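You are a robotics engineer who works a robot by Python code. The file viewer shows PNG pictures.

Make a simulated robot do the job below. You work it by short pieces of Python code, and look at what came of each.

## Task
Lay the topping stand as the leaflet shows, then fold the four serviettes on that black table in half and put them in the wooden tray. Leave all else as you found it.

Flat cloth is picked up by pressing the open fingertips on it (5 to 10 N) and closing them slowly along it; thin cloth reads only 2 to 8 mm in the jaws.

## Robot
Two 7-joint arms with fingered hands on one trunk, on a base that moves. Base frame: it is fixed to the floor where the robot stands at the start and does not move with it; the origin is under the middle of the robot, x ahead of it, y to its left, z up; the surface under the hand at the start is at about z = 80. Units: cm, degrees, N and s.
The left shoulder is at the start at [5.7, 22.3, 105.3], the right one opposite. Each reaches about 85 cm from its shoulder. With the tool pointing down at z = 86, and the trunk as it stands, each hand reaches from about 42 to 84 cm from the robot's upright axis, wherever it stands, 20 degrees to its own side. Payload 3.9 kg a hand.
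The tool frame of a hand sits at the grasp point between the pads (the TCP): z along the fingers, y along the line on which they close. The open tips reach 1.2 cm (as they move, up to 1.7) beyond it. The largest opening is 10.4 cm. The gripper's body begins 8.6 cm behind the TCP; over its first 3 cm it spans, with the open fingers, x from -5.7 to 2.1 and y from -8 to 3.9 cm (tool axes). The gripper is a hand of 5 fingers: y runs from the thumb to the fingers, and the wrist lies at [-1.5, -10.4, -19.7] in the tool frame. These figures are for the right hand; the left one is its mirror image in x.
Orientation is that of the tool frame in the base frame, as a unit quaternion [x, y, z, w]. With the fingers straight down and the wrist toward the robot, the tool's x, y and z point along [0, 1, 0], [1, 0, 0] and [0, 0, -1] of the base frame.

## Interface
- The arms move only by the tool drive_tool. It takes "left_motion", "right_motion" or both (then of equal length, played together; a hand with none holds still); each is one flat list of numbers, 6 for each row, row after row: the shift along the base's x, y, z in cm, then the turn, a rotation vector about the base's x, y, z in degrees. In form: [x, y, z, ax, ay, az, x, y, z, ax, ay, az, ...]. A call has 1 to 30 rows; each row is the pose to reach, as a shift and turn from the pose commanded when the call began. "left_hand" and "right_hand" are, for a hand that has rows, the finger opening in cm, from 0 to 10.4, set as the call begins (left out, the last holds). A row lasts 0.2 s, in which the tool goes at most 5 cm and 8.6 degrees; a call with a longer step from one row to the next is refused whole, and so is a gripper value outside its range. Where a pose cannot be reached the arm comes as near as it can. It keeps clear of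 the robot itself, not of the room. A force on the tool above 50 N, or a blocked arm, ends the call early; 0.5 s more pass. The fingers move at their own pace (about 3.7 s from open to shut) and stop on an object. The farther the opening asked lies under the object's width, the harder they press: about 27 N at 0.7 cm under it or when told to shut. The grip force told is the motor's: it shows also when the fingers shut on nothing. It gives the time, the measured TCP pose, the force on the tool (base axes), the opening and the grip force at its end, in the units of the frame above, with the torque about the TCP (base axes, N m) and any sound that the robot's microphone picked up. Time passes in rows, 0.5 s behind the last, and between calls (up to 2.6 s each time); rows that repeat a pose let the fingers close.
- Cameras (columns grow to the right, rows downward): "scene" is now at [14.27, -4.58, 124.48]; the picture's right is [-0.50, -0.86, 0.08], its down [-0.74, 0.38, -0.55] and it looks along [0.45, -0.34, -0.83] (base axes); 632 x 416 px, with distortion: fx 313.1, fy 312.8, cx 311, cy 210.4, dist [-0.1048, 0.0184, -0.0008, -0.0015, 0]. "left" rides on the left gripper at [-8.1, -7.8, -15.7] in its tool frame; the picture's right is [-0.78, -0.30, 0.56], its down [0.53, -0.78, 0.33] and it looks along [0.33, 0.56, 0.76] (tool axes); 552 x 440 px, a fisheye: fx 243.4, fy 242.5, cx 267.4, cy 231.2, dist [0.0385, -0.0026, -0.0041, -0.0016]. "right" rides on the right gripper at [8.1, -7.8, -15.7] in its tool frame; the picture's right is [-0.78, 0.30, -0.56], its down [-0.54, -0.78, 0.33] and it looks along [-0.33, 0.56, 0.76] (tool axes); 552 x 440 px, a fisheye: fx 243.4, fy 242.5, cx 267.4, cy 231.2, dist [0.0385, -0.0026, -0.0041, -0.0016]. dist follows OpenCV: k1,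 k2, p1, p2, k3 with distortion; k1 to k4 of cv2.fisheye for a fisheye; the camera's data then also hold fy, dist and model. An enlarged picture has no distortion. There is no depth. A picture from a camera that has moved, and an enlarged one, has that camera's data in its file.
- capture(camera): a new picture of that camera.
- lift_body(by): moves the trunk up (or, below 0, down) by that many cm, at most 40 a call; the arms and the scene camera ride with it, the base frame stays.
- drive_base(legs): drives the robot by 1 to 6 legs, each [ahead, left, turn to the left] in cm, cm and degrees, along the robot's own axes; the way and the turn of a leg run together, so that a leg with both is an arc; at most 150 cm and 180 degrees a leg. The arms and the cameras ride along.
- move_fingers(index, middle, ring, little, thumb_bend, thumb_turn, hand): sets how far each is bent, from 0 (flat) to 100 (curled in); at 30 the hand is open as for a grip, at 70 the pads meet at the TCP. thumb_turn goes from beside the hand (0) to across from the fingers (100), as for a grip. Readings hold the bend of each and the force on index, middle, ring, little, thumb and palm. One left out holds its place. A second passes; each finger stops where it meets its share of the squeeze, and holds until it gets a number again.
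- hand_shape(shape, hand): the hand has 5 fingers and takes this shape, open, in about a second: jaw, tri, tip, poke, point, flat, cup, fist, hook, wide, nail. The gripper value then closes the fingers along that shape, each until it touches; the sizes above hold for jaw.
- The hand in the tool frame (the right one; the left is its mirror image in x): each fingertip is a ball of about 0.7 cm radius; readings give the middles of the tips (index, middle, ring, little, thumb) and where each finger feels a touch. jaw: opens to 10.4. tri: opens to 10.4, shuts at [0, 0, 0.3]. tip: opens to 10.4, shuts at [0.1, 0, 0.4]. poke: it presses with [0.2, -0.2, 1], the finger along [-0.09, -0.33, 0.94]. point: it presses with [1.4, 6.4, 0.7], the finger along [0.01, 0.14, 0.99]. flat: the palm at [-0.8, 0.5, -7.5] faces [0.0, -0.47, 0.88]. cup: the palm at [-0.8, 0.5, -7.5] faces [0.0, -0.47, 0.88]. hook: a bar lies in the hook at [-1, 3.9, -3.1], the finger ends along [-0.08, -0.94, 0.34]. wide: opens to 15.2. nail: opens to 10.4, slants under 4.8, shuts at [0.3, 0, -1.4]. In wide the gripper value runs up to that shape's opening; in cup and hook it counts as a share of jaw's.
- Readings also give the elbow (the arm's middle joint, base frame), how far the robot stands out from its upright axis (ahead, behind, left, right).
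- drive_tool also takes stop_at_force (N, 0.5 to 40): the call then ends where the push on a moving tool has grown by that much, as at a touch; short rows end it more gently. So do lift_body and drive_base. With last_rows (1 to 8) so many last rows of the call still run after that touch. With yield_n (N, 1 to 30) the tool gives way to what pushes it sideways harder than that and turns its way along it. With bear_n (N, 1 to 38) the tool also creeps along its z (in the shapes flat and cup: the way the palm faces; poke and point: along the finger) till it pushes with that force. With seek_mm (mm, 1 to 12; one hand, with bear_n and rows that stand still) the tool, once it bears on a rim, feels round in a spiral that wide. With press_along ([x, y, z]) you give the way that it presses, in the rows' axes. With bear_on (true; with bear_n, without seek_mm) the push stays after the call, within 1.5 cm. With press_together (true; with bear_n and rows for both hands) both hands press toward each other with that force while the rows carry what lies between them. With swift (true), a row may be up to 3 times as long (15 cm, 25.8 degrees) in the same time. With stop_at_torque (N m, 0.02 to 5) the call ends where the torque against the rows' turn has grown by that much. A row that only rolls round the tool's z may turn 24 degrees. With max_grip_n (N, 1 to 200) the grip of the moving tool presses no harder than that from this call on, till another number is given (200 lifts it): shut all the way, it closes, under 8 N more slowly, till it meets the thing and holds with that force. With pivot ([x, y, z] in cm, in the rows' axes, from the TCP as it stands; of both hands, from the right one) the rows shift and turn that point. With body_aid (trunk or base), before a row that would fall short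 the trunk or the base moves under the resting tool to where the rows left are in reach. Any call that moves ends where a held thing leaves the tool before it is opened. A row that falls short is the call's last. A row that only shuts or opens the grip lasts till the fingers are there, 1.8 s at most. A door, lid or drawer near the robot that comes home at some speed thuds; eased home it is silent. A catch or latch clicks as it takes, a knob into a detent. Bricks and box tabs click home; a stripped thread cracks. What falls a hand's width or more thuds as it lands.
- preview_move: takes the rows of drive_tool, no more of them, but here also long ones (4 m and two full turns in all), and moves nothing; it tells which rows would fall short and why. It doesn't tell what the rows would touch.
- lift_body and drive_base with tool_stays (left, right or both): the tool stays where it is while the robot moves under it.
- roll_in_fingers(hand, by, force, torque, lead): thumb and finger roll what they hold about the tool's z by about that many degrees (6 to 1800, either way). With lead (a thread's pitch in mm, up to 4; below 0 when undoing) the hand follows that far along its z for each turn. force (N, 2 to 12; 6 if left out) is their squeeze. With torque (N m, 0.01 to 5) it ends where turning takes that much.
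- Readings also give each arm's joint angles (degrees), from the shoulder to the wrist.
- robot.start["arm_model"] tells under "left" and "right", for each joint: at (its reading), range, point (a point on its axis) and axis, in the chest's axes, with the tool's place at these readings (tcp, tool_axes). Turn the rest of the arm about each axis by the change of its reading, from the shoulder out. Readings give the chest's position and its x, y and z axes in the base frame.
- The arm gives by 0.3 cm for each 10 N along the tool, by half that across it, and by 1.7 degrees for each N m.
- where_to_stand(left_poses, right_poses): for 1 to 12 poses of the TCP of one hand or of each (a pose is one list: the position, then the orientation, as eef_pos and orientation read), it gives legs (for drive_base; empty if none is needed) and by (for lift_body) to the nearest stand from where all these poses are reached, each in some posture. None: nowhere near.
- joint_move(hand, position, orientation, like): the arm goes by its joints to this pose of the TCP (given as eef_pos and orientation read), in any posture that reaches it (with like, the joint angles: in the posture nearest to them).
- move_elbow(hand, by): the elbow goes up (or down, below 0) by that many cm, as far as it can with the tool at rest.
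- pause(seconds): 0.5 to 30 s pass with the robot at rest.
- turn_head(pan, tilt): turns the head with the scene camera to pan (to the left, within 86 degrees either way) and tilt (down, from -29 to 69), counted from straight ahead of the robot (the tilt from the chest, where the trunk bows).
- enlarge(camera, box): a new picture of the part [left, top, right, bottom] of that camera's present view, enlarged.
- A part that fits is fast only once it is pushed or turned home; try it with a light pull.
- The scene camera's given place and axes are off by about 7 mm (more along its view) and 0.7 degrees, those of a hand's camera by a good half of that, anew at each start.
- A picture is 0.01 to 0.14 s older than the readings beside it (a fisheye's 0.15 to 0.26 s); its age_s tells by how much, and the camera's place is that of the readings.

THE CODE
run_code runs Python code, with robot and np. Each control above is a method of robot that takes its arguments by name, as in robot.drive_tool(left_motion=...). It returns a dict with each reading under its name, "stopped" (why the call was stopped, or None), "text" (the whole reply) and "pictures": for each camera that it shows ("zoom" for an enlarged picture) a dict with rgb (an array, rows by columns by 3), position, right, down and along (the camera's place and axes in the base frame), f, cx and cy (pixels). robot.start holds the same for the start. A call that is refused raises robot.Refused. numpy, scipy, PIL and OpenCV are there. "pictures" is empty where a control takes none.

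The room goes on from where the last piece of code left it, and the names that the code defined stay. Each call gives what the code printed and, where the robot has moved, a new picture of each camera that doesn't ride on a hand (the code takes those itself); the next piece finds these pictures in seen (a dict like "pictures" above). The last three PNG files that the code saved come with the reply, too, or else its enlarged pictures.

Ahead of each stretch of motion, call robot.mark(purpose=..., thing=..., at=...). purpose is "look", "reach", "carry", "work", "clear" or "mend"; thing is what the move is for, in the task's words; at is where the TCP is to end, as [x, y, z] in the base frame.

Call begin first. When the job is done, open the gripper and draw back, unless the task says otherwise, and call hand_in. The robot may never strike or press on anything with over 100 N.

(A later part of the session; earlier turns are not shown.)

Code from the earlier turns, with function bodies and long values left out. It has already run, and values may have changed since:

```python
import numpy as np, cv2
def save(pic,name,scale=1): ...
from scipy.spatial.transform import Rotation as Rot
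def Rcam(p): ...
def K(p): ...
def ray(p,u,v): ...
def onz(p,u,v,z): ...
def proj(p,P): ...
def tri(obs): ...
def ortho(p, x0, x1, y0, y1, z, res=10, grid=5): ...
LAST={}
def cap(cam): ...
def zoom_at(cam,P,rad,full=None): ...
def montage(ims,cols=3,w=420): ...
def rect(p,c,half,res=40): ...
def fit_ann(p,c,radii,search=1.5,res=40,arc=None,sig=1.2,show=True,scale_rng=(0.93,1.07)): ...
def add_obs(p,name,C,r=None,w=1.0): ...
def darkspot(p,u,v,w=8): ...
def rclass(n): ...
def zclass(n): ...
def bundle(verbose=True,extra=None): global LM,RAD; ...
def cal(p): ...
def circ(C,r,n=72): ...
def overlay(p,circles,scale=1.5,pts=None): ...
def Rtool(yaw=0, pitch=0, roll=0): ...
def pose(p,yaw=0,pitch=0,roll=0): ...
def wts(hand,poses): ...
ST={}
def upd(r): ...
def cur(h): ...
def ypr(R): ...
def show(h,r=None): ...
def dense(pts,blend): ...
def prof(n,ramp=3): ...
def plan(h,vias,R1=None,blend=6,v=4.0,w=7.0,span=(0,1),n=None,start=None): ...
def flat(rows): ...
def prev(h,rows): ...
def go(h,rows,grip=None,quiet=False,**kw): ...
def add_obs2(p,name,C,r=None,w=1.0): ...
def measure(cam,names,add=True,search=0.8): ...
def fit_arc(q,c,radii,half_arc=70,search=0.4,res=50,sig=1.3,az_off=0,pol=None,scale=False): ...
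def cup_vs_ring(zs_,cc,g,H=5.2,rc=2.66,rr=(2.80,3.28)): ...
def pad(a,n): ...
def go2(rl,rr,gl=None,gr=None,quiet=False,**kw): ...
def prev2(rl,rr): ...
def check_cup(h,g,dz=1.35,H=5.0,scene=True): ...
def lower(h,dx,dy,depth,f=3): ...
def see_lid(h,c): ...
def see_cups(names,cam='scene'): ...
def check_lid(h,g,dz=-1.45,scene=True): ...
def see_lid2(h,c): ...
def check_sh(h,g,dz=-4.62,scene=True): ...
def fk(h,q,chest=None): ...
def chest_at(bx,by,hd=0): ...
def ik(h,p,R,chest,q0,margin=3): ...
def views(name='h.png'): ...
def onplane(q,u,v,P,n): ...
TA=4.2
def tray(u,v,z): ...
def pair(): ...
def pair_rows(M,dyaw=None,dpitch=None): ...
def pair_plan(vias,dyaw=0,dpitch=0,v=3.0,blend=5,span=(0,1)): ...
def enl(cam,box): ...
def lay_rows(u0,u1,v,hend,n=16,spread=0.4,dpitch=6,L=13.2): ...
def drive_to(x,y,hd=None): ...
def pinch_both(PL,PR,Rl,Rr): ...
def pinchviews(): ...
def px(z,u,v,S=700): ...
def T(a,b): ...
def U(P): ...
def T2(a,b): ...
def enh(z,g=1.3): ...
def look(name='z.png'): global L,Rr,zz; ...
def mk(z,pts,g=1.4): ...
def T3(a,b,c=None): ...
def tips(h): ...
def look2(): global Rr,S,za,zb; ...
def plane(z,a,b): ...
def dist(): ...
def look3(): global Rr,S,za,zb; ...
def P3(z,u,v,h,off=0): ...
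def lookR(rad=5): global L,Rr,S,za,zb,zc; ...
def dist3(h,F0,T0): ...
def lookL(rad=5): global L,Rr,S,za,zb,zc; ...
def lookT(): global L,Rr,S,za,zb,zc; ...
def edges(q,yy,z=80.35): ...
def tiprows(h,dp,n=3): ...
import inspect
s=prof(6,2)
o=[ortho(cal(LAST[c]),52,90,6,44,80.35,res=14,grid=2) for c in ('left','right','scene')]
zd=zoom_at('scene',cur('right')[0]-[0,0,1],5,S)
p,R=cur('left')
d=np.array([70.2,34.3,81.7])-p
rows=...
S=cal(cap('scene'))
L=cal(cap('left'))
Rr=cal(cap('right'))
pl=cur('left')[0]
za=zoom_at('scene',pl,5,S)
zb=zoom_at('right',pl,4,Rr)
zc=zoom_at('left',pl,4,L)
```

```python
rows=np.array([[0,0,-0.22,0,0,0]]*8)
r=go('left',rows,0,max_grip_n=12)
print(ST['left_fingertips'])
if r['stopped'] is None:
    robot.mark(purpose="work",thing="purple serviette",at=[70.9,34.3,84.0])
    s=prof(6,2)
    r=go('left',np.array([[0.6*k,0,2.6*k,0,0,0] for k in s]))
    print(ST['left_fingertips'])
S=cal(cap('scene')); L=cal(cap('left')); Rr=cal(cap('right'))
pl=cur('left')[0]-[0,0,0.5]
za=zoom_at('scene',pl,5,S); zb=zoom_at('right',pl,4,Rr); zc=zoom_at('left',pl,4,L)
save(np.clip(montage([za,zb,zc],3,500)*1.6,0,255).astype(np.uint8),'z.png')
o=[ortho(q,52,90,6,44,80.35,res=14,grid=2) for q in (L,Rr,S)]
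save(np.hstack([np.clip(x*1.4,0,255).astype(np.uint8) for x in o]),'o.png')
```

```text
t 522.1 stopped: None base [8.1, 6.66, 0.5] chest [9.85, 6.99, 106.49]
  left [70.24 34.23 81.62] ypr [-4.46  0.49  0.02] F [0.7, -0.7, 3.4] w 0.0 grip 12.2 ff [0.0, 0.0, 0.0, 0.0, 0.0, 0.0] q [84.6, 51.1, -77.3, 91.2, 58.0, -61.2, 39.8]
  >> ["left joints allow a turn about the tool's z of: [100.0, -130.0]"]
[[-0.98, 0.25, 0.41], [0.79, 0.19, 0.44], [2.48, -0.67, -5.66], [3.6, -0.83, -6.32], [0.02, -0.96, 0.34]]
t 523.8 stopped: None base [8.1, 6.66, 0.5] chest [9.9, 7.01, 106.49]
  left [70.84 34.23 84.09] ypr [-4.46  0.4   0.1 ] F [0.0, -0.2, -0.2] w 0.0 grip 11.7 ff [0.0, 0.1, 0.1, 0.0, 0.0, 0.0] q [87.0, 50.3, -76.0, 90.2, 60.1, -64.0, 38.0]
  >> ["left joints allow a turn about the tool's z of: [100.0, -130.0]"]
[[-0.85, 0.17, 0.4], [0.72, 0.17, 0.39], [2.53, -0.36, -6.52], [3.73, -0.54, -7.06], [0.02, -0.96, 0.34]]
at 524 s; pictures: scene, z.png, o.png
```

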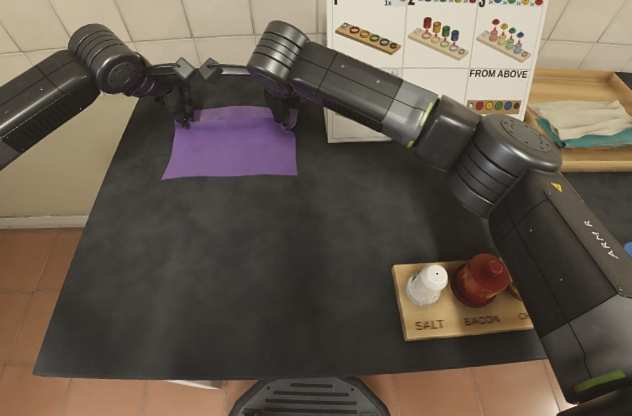

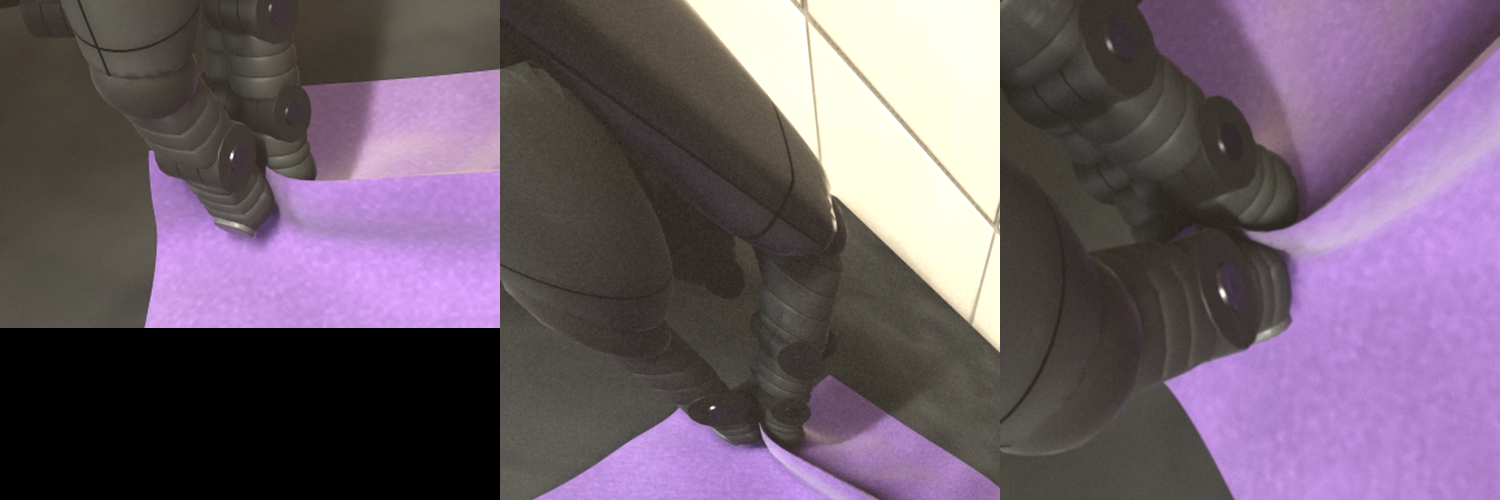

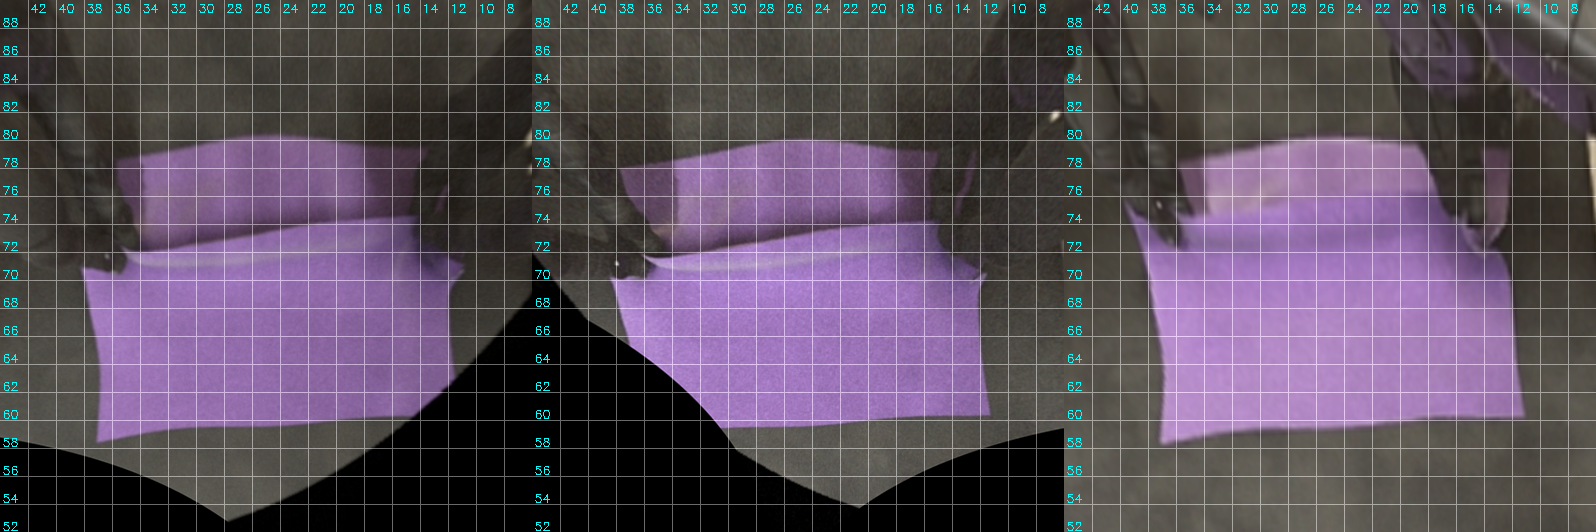

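```python
m0,yw,d=pair(); print(m0,yw,d)
robot.mark(purpose="work",thing="purple serviette",at=[64,24.6,98.5])
rl,rr=pair_plan([np.array([70.6,24.6,96.5]),np.array([64,24.6,98.5])],dyaw=0,dpitch=0,v=1.8,blend=4)
s=np.clip(np.arange(1,len(rl)+1)/5,0,1)
rl[:,1]-=0.08*s; rr[:,1]+=0.08*s; rl[:,2]-=0.15*s; rr[:,2]+=0.15*s
print(len(rl), prev2(rl,rr)['text'][:200])
r=go2(rl,rr)
print(ST['left_fingertips'],ST['right_fingertips'])
views()
S=cal(cap('scene'))
save(mk(zoom_at('scene',pair()[0]-[0,0,6],17,S),[],1.3),'s.png',2)
```

```text
[71.13 24.58 83.78] 1.72132402086414 19.308713059134725
preview 14 every row is in reach
left fingertips at the last pose, as now bent (base frame): [[63.8, 33.4, 98.2], [64.0, 34.8, 98.2], [63.4, 36.7, 105.1], [63.4, 37.9, 105.7], [62.7, 34.2, 98.2]]
right fingertips at the last pose, as now bent (base frame): [[65.8, 15.9, 98.2], [64.2, 14.0, 98.2], [64.0, 12.4, 104.9], [64.0, 11.2, 105.4], [64.5, 15.5, 98.5]]
14 every row is in reach
left fingertips at the last pose, as now bent (base frame): [[63.8, 33.4, 98.2], [64.0, 34.8, 98.2], [63.4, 36.7, 105.1], [63.4, 37.9, 105.7], [62.7, 34.2, 98.2]]
right fingertip
t 527.0 stopped: None base [8.1, 6.66, 0.5] chest [9.85, 7.01, 106.52]
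  left [63.72 34.23 98.63] ypr [-4.3   0.56  0.1 ] F [0.2, 0.1, -0.1] w 0.0 grip 12.2 ff [0.1, 0.0, 0.0, 0.0, 0.0, 0.0] q [101.6, 56.9, -70.5, 103.5, 71.8, -82.4, 40.2]
  right [64.3  15.03 98.34] ypr [4.46 0.25 0.23] F [0.2, 0.3, 0.0] w 0.61 grip 12.3 ff [0.1, 0.1, 0.1, 0.0, 0.0, 0.1] q [99.5, 2.7, -68.1, 82.1, 51.1, -98.5, 65.3]
  >> ["left joints allow a turn about the tool's z of: [120.0, -140.0]", "right joints allow a turn about the tool's z of: [70.0, -120.0]"]
[[-0.85, 0.17, 0.4], [0.72, 0.17, 0.39], [2.53, -0.36, -6.52], [3.73, -0.54, -7.06], [0.02, -0.96, 0.34]] [[0.75, 1.59, 0.24], [-1.03, -0.22, 0.15], [-2.56, -0.42, -6.52], [-3.75, -0.54, -7.03], [0.53, 0.2, -0.11]]
at 528 s; pictures: scene, h.png, s.png
```

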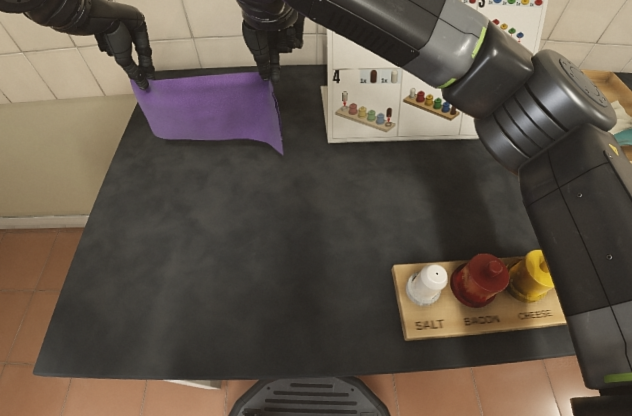

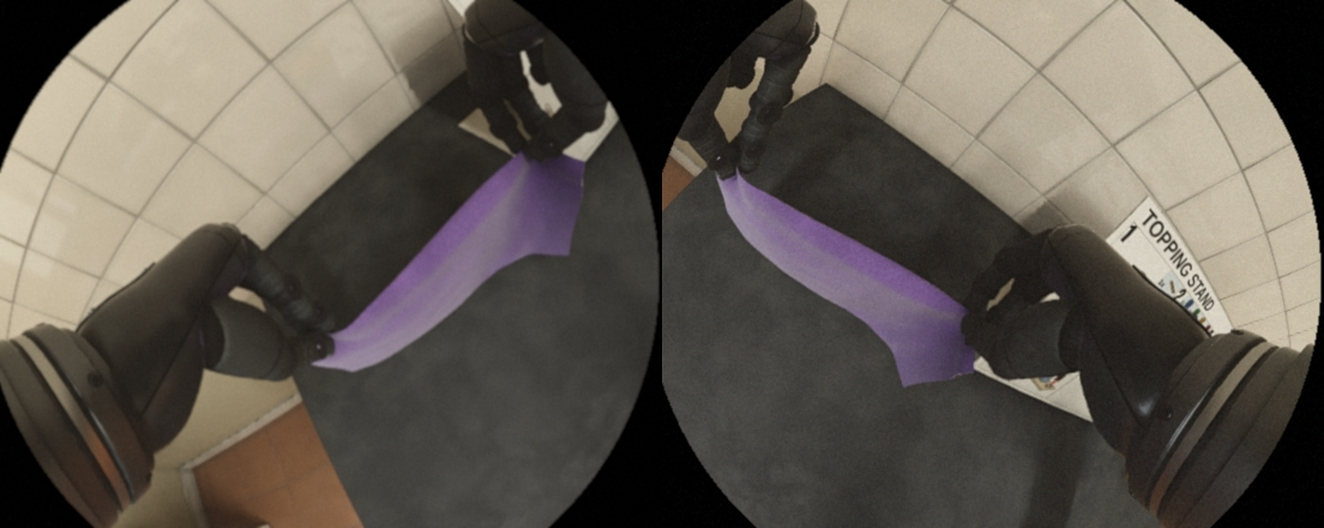

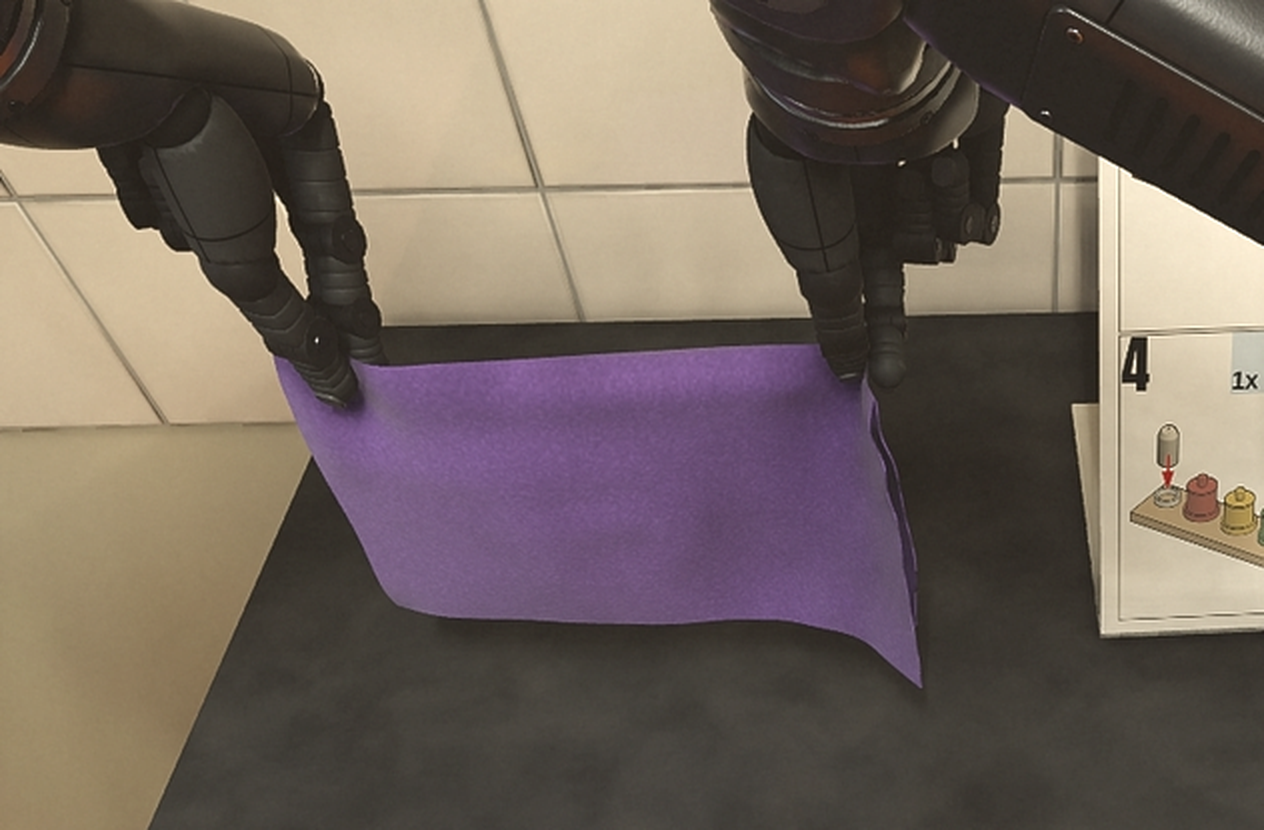

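```python
S=cal(cap('scene')); L=cal(cap('left')); Rr=cal(cap('right'))
pr=cur('right')[0]; pl=cur('left')[0]
za=zoom_at('scene',pr-[0,1,7],8,S); zb=zoom_at('left',pr-[1,1,7],8,L); zc=zoom_at('right',pr-[1,0,7],7,Rr); zd=zoom_at('right',pl-[0,0,7],8,Rr)
for z in (za,zb,zc,zd): print(z['rgb'].shape)
save(np.clip(montage([za,zb,zc,zd],2,640)*1.6,0,255).astype(np.uint8),'z.png')
```

```text
(415, 632, 3)
(552, 552, 3)
(552, 552, 3)
(552, 552, 3)
at 528 s; pictures: z.png
```

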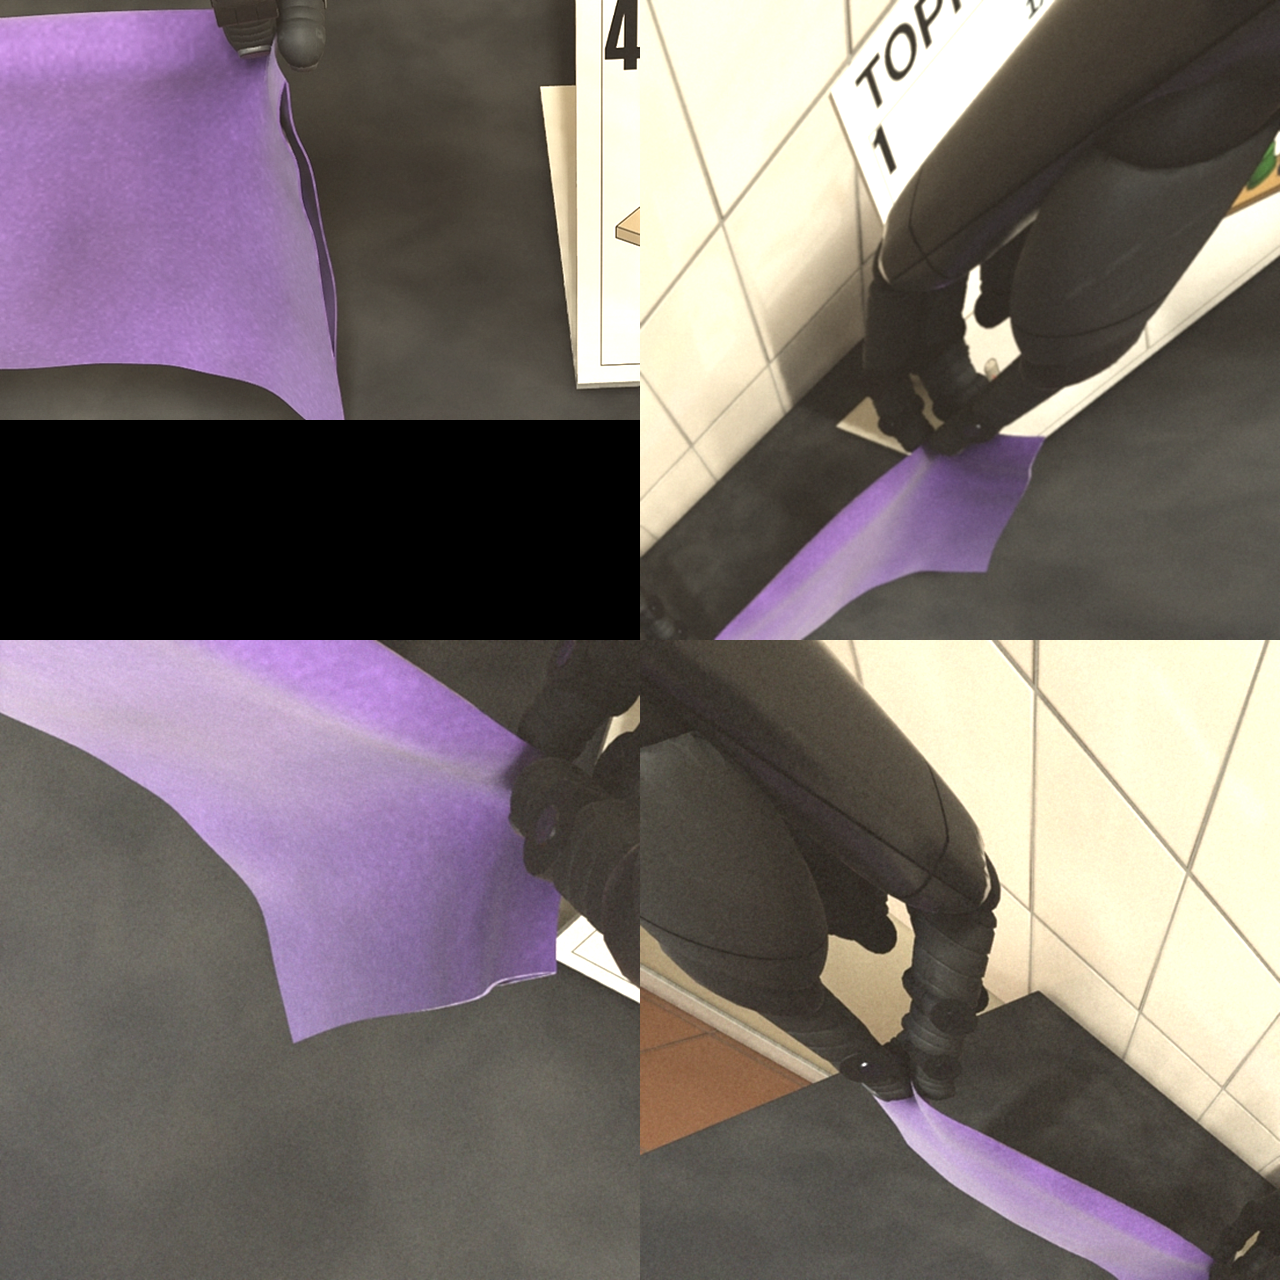

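```python
k=552/640
print('near right bottom',tri([(zb,348*k,571*k),(zc,294*k,402*k)]))
print('fold right end',tri([(zb,403*k,438*k),(zc,555*k,332*k)]))
zs=zoom_at('scene',pair()[0]-[0,0,6],17,S)
print('near right bottom2',tri([(zb,348*k,571*k),(zc,294*k,402*k),(zs,921/2,687/2)]))
# left bottom corner: scene (398,604)/2 ; left cam h.png (355,371)/1.2 ; right cam (748,240)/1.2-552
print('left bottom',tri([(zs,398/2,604/2),(L,355/1.2,371/1.2)]), tri([(zs,398/2,604/2),(Rr,748/1.2-552,240/1.2)]))
print('fold left end',tri([(zs,275/2,356/2),(L,312/1.2,365/1.2)]))
print(pl,pr)
```

```text
near right bottom (array([60.6 , 14.76, 87.27]), [0.1, 0.1])
fold right end (array([61.31, 15.04, 99.59]), [0.16, 0.16])
near right bottom2 (array([61.02, 13.88, 84.52]), [0.36, 0.07, 0.3])
left bottom (array([64.49, 38.49, 84.87]), [0.17, 0.17]) (array([63.16, 35.86, 86.29]), [1.23, 1.23])
fold left end (array([61.63, 35.22, 99.2 ]), [0.18, 0.18])
[63.72 34.23 98.63] [64.3  15.03 98.34]
at 528 s; pictures: 1280_zoom.png
```

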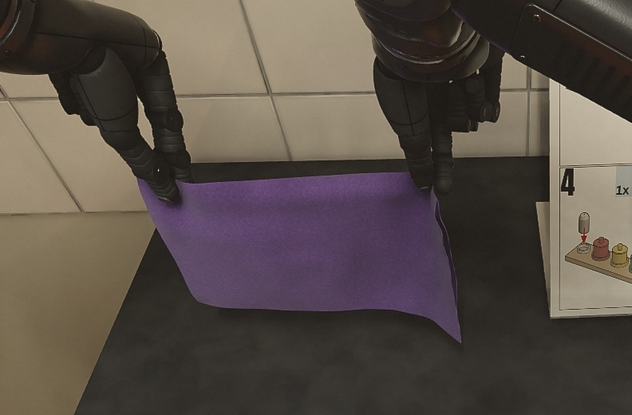

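```python
B=np.array(ST['robot x, y, heading']); off=np.array([B[0]-16,B[1]+65,0])
m0,yw,d=pair()
for ey in (0,25,40,55):
  for (u,z_,dp) in ((12.5,96,15),(1,83.6,22)):
    rl,rr=pair_rows([tray(u,-0.3,z_)+off],[TA-yw],[dp])
    rr[0,3:]=(Rot.from_rotvec(rr[0,3:],degrees=True)*Rot.from_euler('z',ey,degrees=True)).as_rotvec(degrees=True)
    t=robot.preview_move(left_motion=flat(rl),right_motion=flat(rr))['text']
    print(ey,u,t[:160].replace('\n',' '))
```

```text
0 12.5 every row is in reach left fingertips at the last pose, as now bent (base frame): [[85.2, 25.3, 95.8], [85.4, 26.8, 95.8], [83.0, 28.5, 102.4], [82.8, 29.7, 103
0 1 every row is in reach left fingertips at the last pose, as now bent (base frame): [[73.8, 24.5, 83.4], [74.0, 25.9, 83.5], [70.8, 27.6, 89.7], [70.5, 28.8, 90.3
25 12.5 every row is in reach left fingertips at the last pose, as now bent (base frame): [[85.2, 25.3, 95.8], [85.4, 26.8, 95.8], [83.0, 28.5, 102.4], [82.8, 29.7, 103
25 1 every row is in reach left fingertips at the last pose, as now bent (base frame): [[73.8, 24.5, 83.4], [74.0, 25.9, 83.5], [70.8, 27.6, 89.7], [70.5, 28.8, 90.3
40 12.5 right hand would fall short: row 1 (row 1: the arm is stretched; short by 0.5 cm and 1.0 degrees; the last pose is in reach with the trunk moved by -5.0 cm; wit
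40 1 every row is in reach left fingertips at the last pose, as now bent (base frame): [[73.8, 24.5, 83.4], [74.0, 25.9, 83.5], [70.8, 27.6, 89.7], [70.5, 28.8, 90.3
55 12.5 right hand would fall short: row 1 (row 1: the arm is stretched; short by 2.6 cm and 6.0 degrees; no clear posture reaches the last pose from here; it does with
55 1 every row is in reach left fingertips at the last pose, as now bent (base frame): [[73.8, 24.5, 83.4], [74.0, 25.9, 83.5], [70.8, 27.6, 89.7], [70.5, 28.8, 90.3
at 528 s; pictures: scene
```

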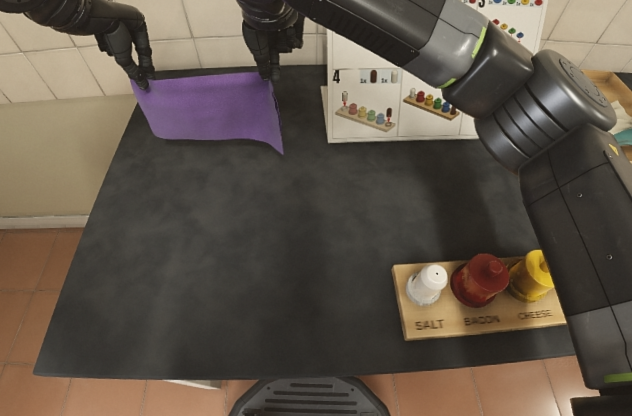

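```python
robot.mark(purpose="carry",thing="purple serviette",at=[63.5,20.6,100])
rl,rr=pair_plan([np.array([63.5,20.6,100.0])],dyaw=0,dpitch=0,v=0.75)
n=len(rl); s=prof(n,3); print(n)
rr[:,5]+=38*s; rr[:,1]-=0.15*s; rr[:,0]+=0.2*s
print(np.abs(np.diff(rr[:,5])).max())
r=prev2(rl,rr)
if 'every row is in reach' in r['text']:
    r=go2(rl,rr)
    print(ST['left_fingertips'],ST['right_fingertips'])
    views()
    S=cal(cap('scene')); zs=zoom_at('scene',pair()[0]-[0,0,6],17,S)
    save(mk(zs,[],1.3),'s.png',2)
```

```text
9
6.333333333333334
preview 9 every row is in reach
left fingertips at the last pose, as now bent (base frame): [[63.2, 29.3, 99.7], [63.5, 30.8, 99.7], [62.9, 32.7, 106.6], [62.9, 33.9, 107.2], [62.2, 30.2, 99.7]]
right fingertips at the last pose, as now bent (base frame): [[64.6, 12.5, 99.7], [64.5, 9.9, 99.7], [65.4, 8.6, 106.4], [66.1, 7.7, 106.9], [63.8, 11.3, 100.0]]
t 529.9 stopped: None base [8.1, 6.66, 0.5] chest [9.88, 6.95, 106.47]
  left [ 63.22  30.25 100.15] ypr [-4.3  0.4  0.1] F [-0.1, 0.0, 0.1] w 0.0 grip 12.6 ff [0.1, 0.0, 0.0, 0.0, 0.0, 0.0] q [103.6, 51.9, -69.9, 104.7, 71.2, -86.5, 45.5]
  right [63.97 10.84 99.86] ypr [42.61  0.01  0.26] F [0.0, 0.1, -0.2] w 0.61 grip 12.1 ff [0.1, 0.1, 0.0, 0.0, 0.0, 0.1] q [96.3, 14.9, -60.4, 86.0, 69.0, -84.7, 23.8]
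  >> ["left joints allow a turn about the tool's z of: [120.0, -140.0]", "right joints allow a turn about the tool's z of: [120.0, -90.0]"]
[[-0.85, 0.17, 0.4], [0.72, 0.17, 0.39], [2.53, -0.36, -6.52], [3.73, -0.54, -7.06], [0.02, -0.96, 0.34]] [[0.75, 1.59, 0.24], [-1.03, -0.22, 0.15], [-2.56, -0.42, -6.52], [-3.75, -0.54, -7.03], [0.53, 0.2, -0.11]]
at 530 s; pictures: scene, h.png, s.png
```

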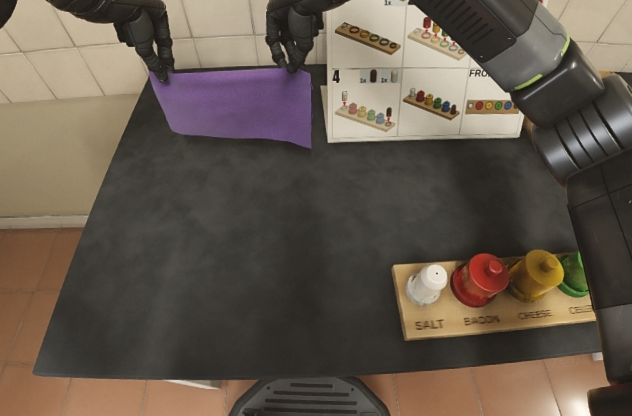

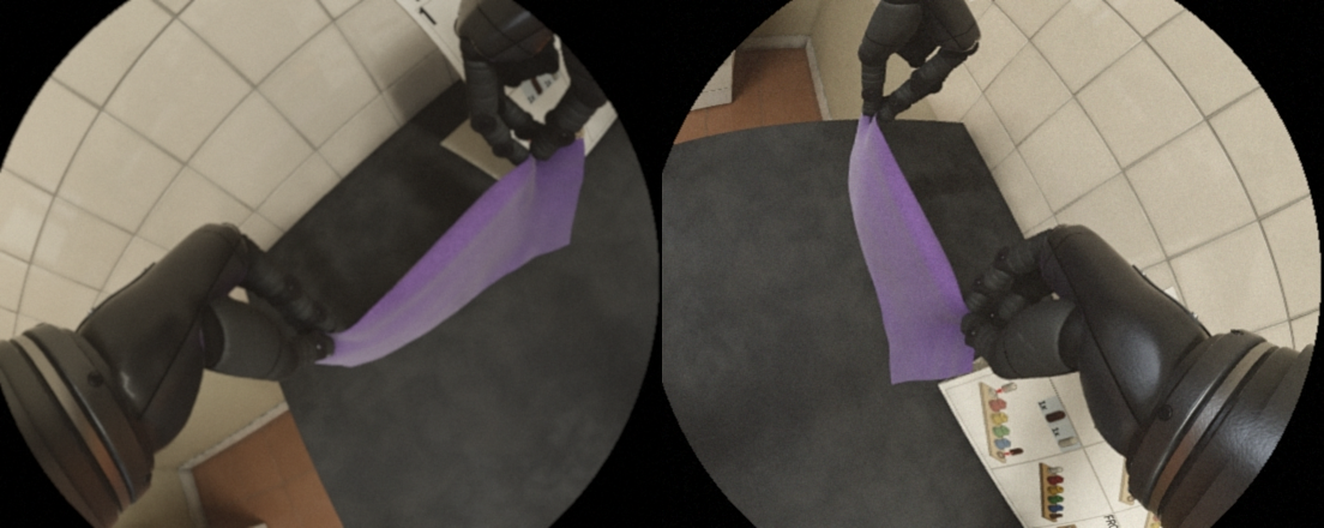

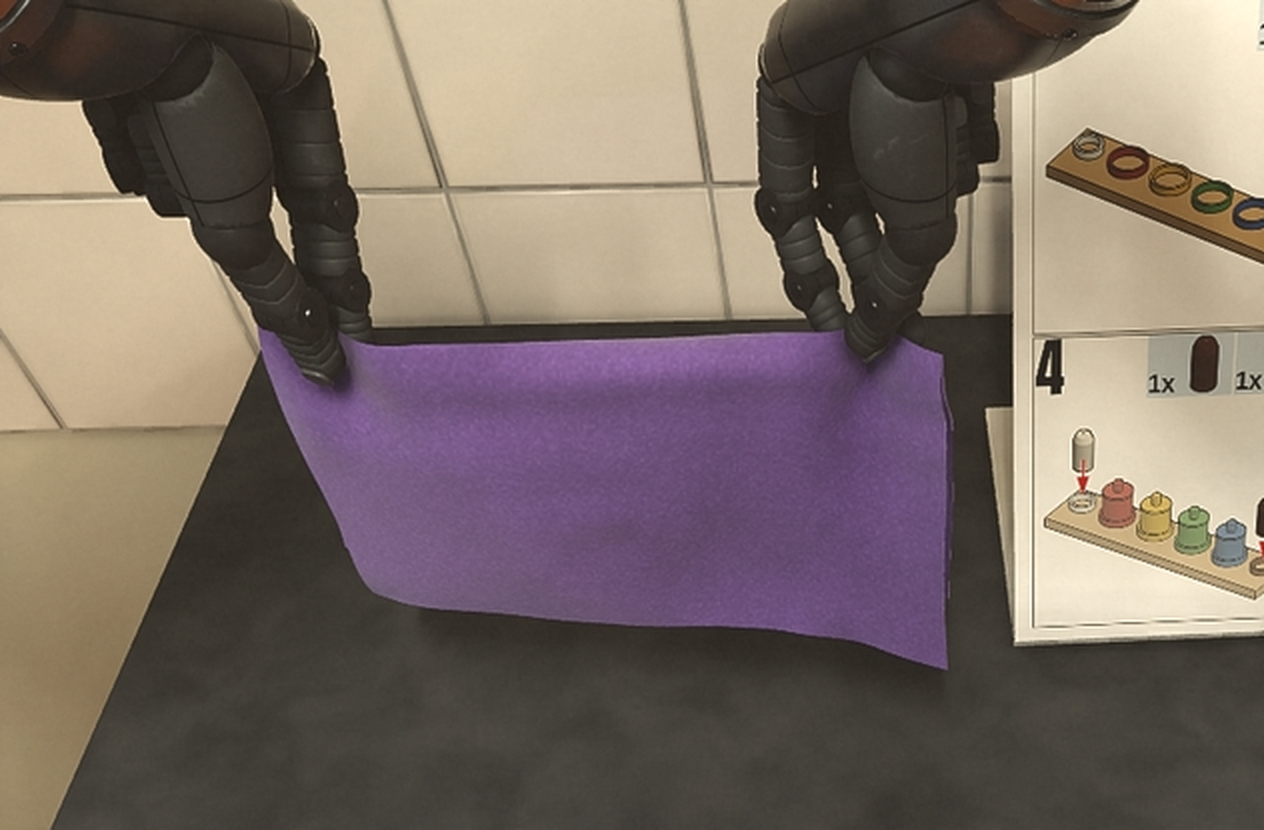

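```python
B=np.array(ST['robot x, y, heading']); m0,yw,d=pair(); print(m0,yw,d)
for bx,by in ((16,-65),(15.7,-62),(15.5,-59),(16.2,-68)):
  off=np.array([B[0]-bx,B[1]-by,0])
  for (u,z_,dp) in ((14,96,15),(14,96,20),(13,95,15)):
    rl,rr=pair_rows([tray(u,-0.3,z_)+off],[TA-yw],[dp])
    t=robot.preview_move(left_motion=flat(rl),right_motion=flat(rr))['text']
    print(bx,by,u,dp,t[:110].replace('\n',' '))
print(ST['trunk travel left (down, up)'],ST['stands out'])
```

```text
[ 63.59  20.55 100.  ] 2.2128010071817483 19.4244845491457
16 -65 14 15 right hand would fall short: row 1 (row 1: the arm is stretched; short by 2.2 cm and 1.0 degrees; the last pos
16 -65 14 20 every row is in reach left fingertips at the last pose, as now bent (base frame): [[86.8, 25.5, 95.8], [86.9, 
16 -65 13 15 right hand would fall short: row 1 (row 1: the arm is stretched; short by 0.7 cm and 0.0 degrees; the last pos
15.7 -62 14 15 right hand would fall short: row 1 (row 1: the arm is stretched; short by 1.9 cm and 1.0 degrees; the last pos
15.7 -62 14 20 every row is in reach left fingertips at the last pose, as now bent (base frame): [[87.1, 22.5, 95.8], [87.2, 
15.7 -62 13 15 every row is in reach left fingertips at the last pose, as now bent (base frame): [[86.0, 22.4, 94.8], [86.2, 
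15.5 -59 14 15 right hand would fall short: row 1 (row 1: the arm is stretched; short by 1.6 cm and 1.0 degrees; the last pos
15.5 -59 14 20 every row is in reach left fingertips at the last pose, as now bent (base frame): [[87.3, 19.5, 95.8], [87.4, 
15.5 -59 13 15 every row is in reach left fingertips at the last pose, as now bent (base frame): [[86.2, 19.4, 94.8], [86.4, 
16.2 -68 14 15 right hand would fall short: row 1 (row 1: the arm is stretched; short by 2.8 cm and 2.0 degrees; the last pos
16.2 -68 14 20 right hand would fall short: row 1 (row 1: the arm is stretched; short by 0.8 cm and 1.0 degrees; the last pos
16.2 -68 13 15 right hand would fall short: row 1 (row 1: the arm is stretched; short by 1.3 cm and 1.0 degrees; the last pos
[-18.3, 20.9] [62.0, 42.0, 54.0, 36.0]
at 530 s; pictures: scene
```

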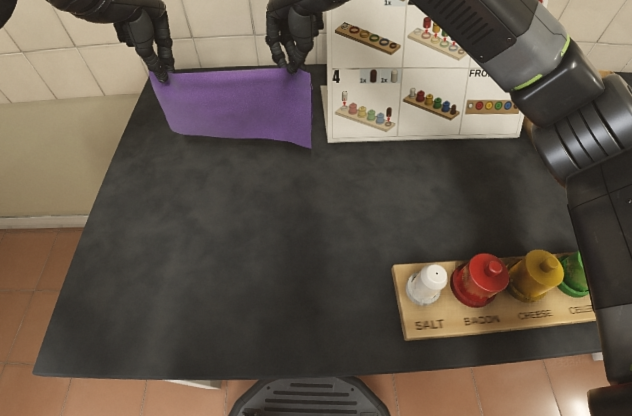

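```python
print(ST['left_elbow'],ST['right_elbow'])
assert min(ST['left_elbow'][2],ST['right_elbow'][2])>99
robot.mark(purpose="carry",thing="purple serviette",at=[71.3,-49.1,100])
r=drive_to(15.8,-63)
print(ST['left_fingertips'],ST['right_fingertips']); print(pair())
views()
S=cal(cap('scene')); zs=zoom_at('scene',tray(-2,0,88),20,S)
save(mk(zs,[],1.3),'s.png',2)
```

```text
[34.7, 54.0, 108.3] [46.0, -21.8, 105.4]
t 534.0 stopped: None base [15.15, -61.96, -0.1] chest [17.11, -62.0, 106.47]
  left [ 70.81 -39.58 100.15] ypr [-5.19  0.41 -0.06] F [-0.3, 0.3, 0.1] w 0.0 grip 11.5 ff [0.1, 0.0, 0.0, 0.0, 0.0, 0.0] q [103.6, 51.8, -69.9, 104.7, 71.2, -86.5, 45.5]
  right [ 71.27 -58.95  99.86] ypr [41.59  0.01  0.26] F [0.3, -0.2, -0.5] w 0.61 grip 12.1 ff [0.0, 0.0, 0.1, 0.1, 0.0, 0.0] q [96.3, 14.8, -60.4, 86.0, 69.0, -84.7, 23.9]
[[-0.85, 0.17, 0.4], [0.72, 0.17, 0.39], [2.53, -0.36, -6.52], [3.73, -0.54, -7.06], [0.02, -0.96, 0.34]] [[0.75, 1.59, 0.24], [-1.03, -0.22, 0.15], [-2.56, -0.42, -6.52], [-3.75, -0.54, -7.03], [0.53, 0.2, -0.11]]
(array([ 71.04, -49.27, 100.  ]), np.float64(1.3604081348313384), np.float64(19.375461284831392))
at 534 s; pictures: scene, h.png, s.png
```

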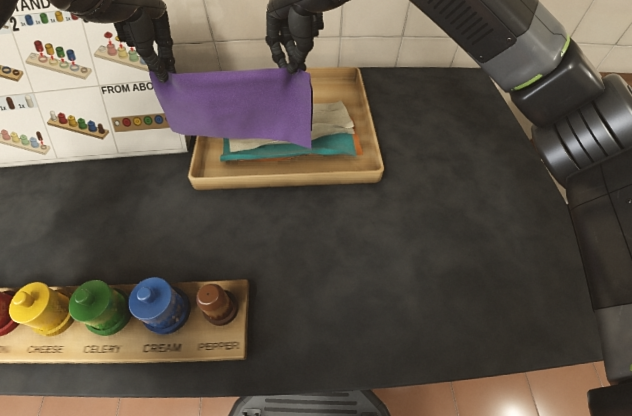

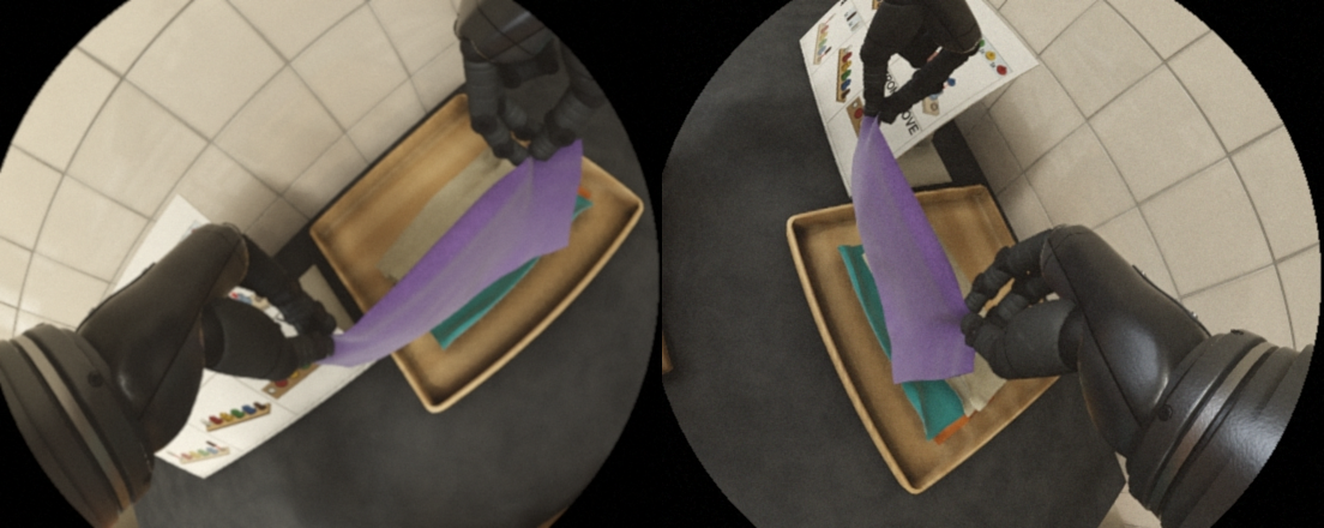

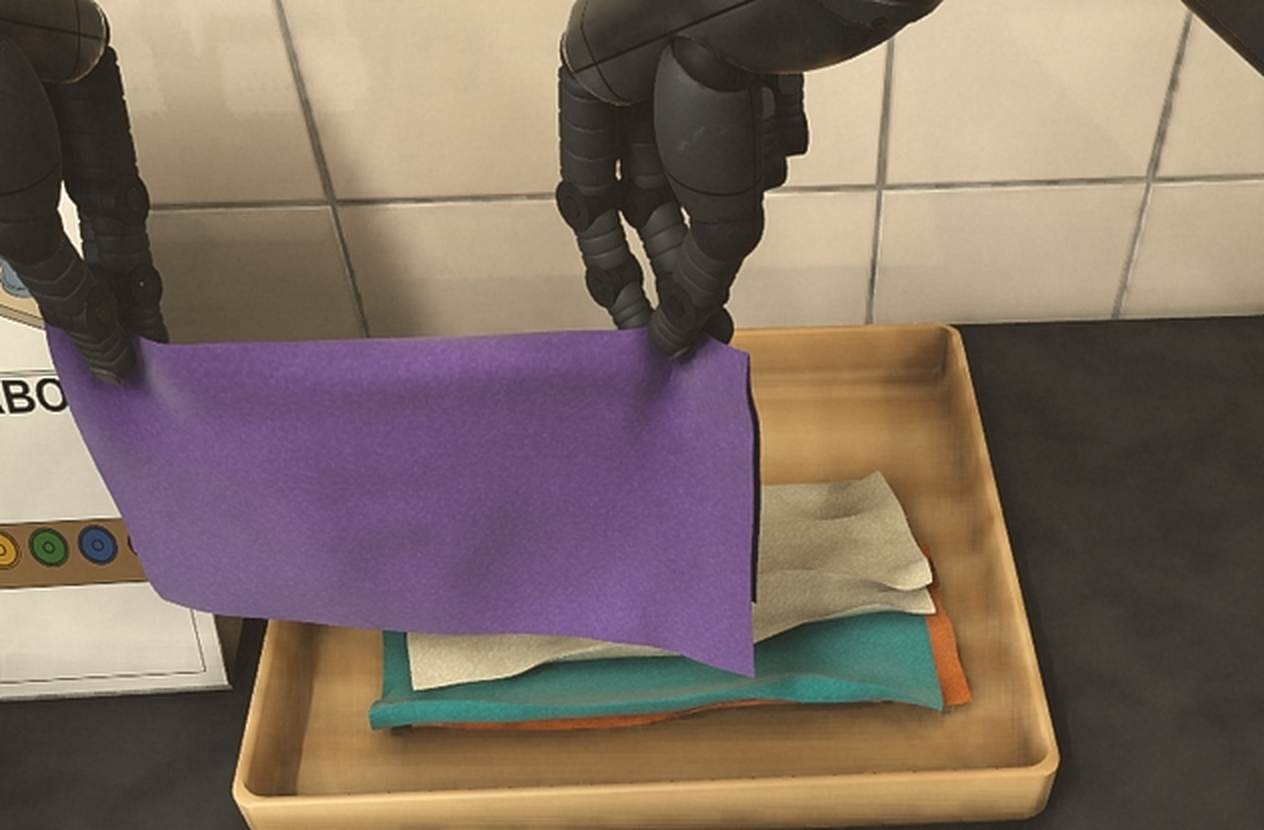

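```python
m0,yw,d=pair()
tg=tray(13.0,-0.3,95.4)
robot.mark(purpose="carry",thing="purple serviette",at=[float(x) for x in tg])
rl,rr=pair_plan([tray(-7,-0.3,99.8),tray(8,-0.3,98.3),tg],dyaw=TA-yw,dpitch=20,v=1.8,blend=5,span=(0.1,0.9))
r=prev2(rl,rr)
if 'every row is in reach' in r['text']:
    r=go2(rl,rr)
    print(ST['left_fingertips'],ST['right_fingertips']); print(U(cur('left')[0]),U(cur('right')[0]))
    views()
    S=cal(cap('scene')); zs=zoom_at('scene',tray(9,0,87),17,S)
    save(mk(zs,[],1.3),'s.png',2)
```

```text
preview 19 every row is in reach
left fingertips at the last pose, as now bent (base frame): [[93.7, -46.4, 95.2], [93.8, -44.9, 95.3], [90.9, -43.2, 101.6], [90.6, -42.0, 102.2], [92.7, -45.5, 94.8]]
right fingertips at the last pose, as now bent (base frame): [[95.5, -63.2, 95.3], [95.5, -65.7, 95.2], [94.1, -67.2, 101.8], [94.6, -68.1, 102.5], [94.6, -64.4, 95.3]]
t 539.5 stopped: None base [15.15, -61.99, -0.2] chest [17.23, -62.2, 106.54]
  left [ 93.51 -45.6   95.57] ypr [-1.98 20.58  2.25] F [0.2, 0.6, 0.1] w 0.0 grip 11.7 ff [0.0, 0.1, 0.1, 0.1, 0.1, 0.2] q [96.8, 25.4, -76.1, 62.8, 44.8, -55.1, 42.3]
  right [ 94.86 -64.94  95.25] ypr [ 42.92  15.71 -12.35] F [-0.2, -0.3, -0.2] w 0.61 grip 11.8 ff [0.0, 0.1, 0.0, 0.0, 0.1, 0.1] q [96.9, -0.4, -53.5, 25.3, 69.0, -50.5, -31.9]
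  >> ["left joints allow a turn about the tool's z of: [60.0, -70.0]", "right joints allow a turn about the tool's z of: [70.0, 0.0]"]
[[-0.97, 0.06, 0.32], [0.84, 0.25, 0.51], [2.53, -0.36, -6.52], [3.73, -0.54, -7.06], [0.02, -0.88, 0.38]] [[0.75, 1.59, 0.24], [-1.03, -0.22, 0.15], [-2.56, -0.42, -6.52], [-3.75, -0.54, -7.03], [0.52, 0.24, -0.14]]
[13.   9.2 95.6] [ 12.9 -10.2  95.2]
at 540 s; pictures: scene, h.png, s.png
```

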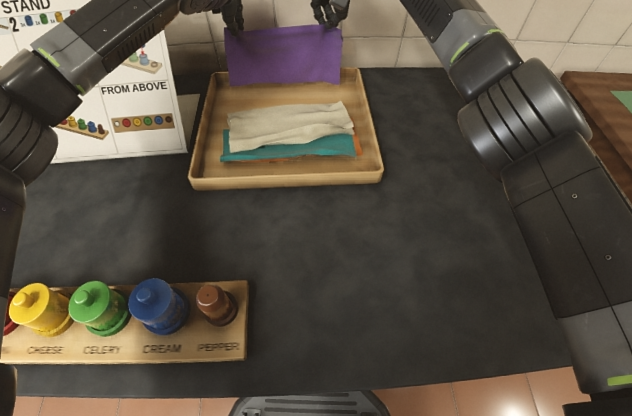

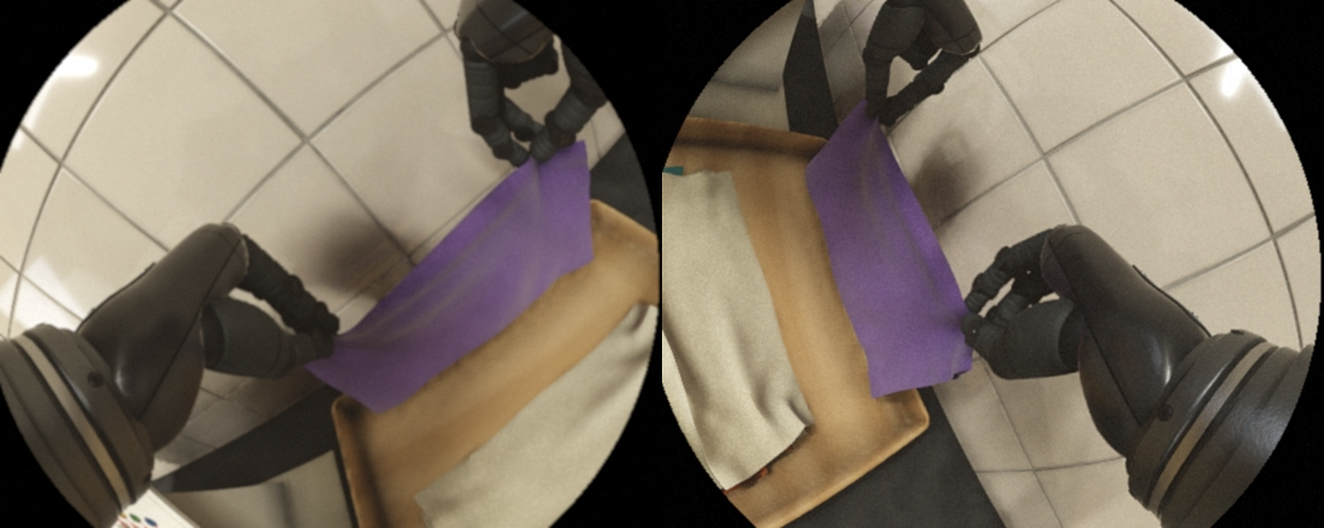

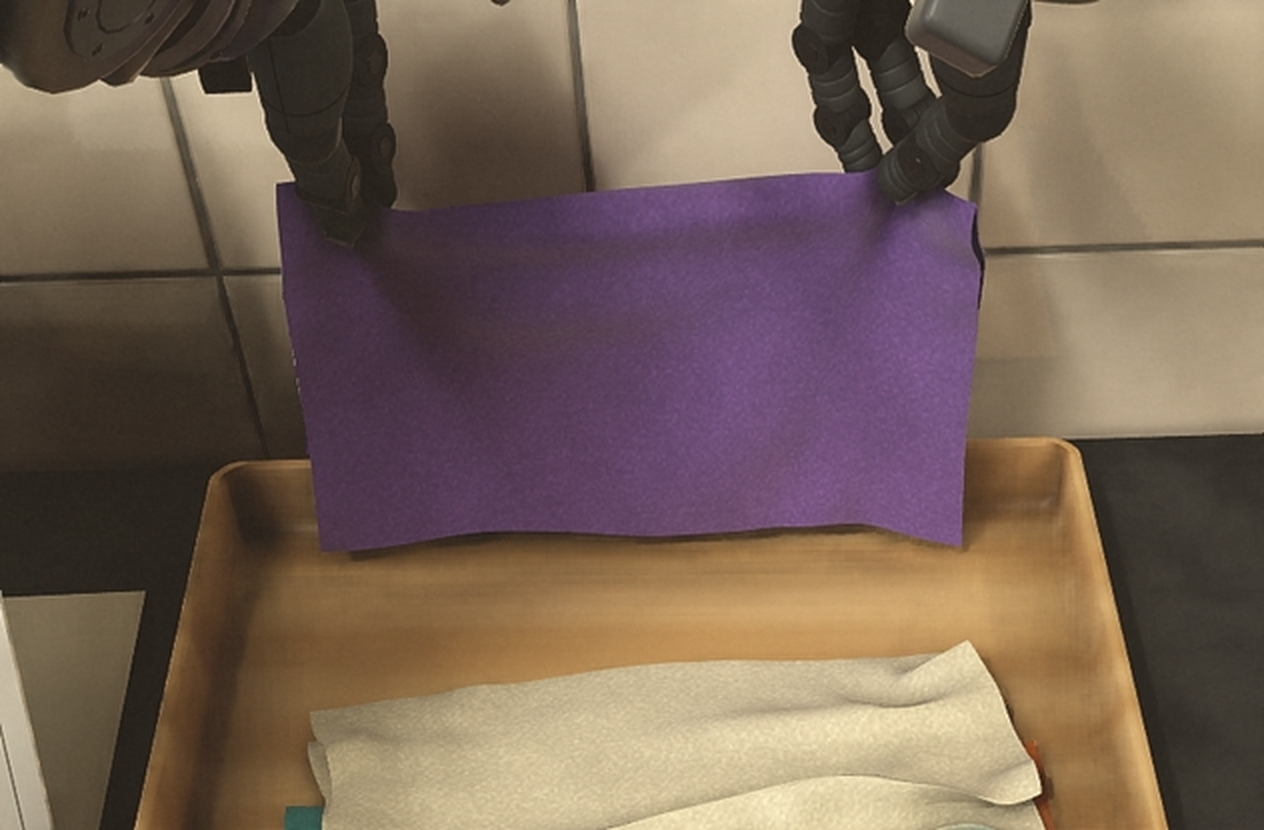

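```python
L=cal(LAST['left']); Rr=cal(LAST['right'])
X,e=tri([(zs,322/2,551/2),(L,382/1.2,413/1.2),(Rr,807/1.2-552,172/1.2)]); print('near left',U(X),e)
X,e=tri([(zs,962/2,546/2),(L,591/1.2,261/1.2),(Rr,873/1.2-552,398/1.2)]); print('near right',U(X),e)
X,e=tri([(zs,975/2,206/2),(L,585/1.2,141/1.2)]); print('fold right',U(X),e)
za=zoom_at('right',tray(14,-12,87),7,Rr); zb=zoom_at('right',tray(14,12,87),8,Rr); zc=zoom_at('left',tray(14,12,87),7,L); zd=zoom_at('scene',tray(14,12,87),8,S)
save(np.clip(montage([za,zb,zc,zd],2,600)*1.6,0,255).astype(np.uint8),'z.png')
```

```text
near left [13.8 13.6 80.4] [0.16, 0.3, 0.24]
near right [ 12.8 -12.6  80.6] [0.62, 0.32, 0.31]
fold right [ 10.5 -11.4  95.1] [0.56, 0.56]
at 540 s; pictures: z.png
```

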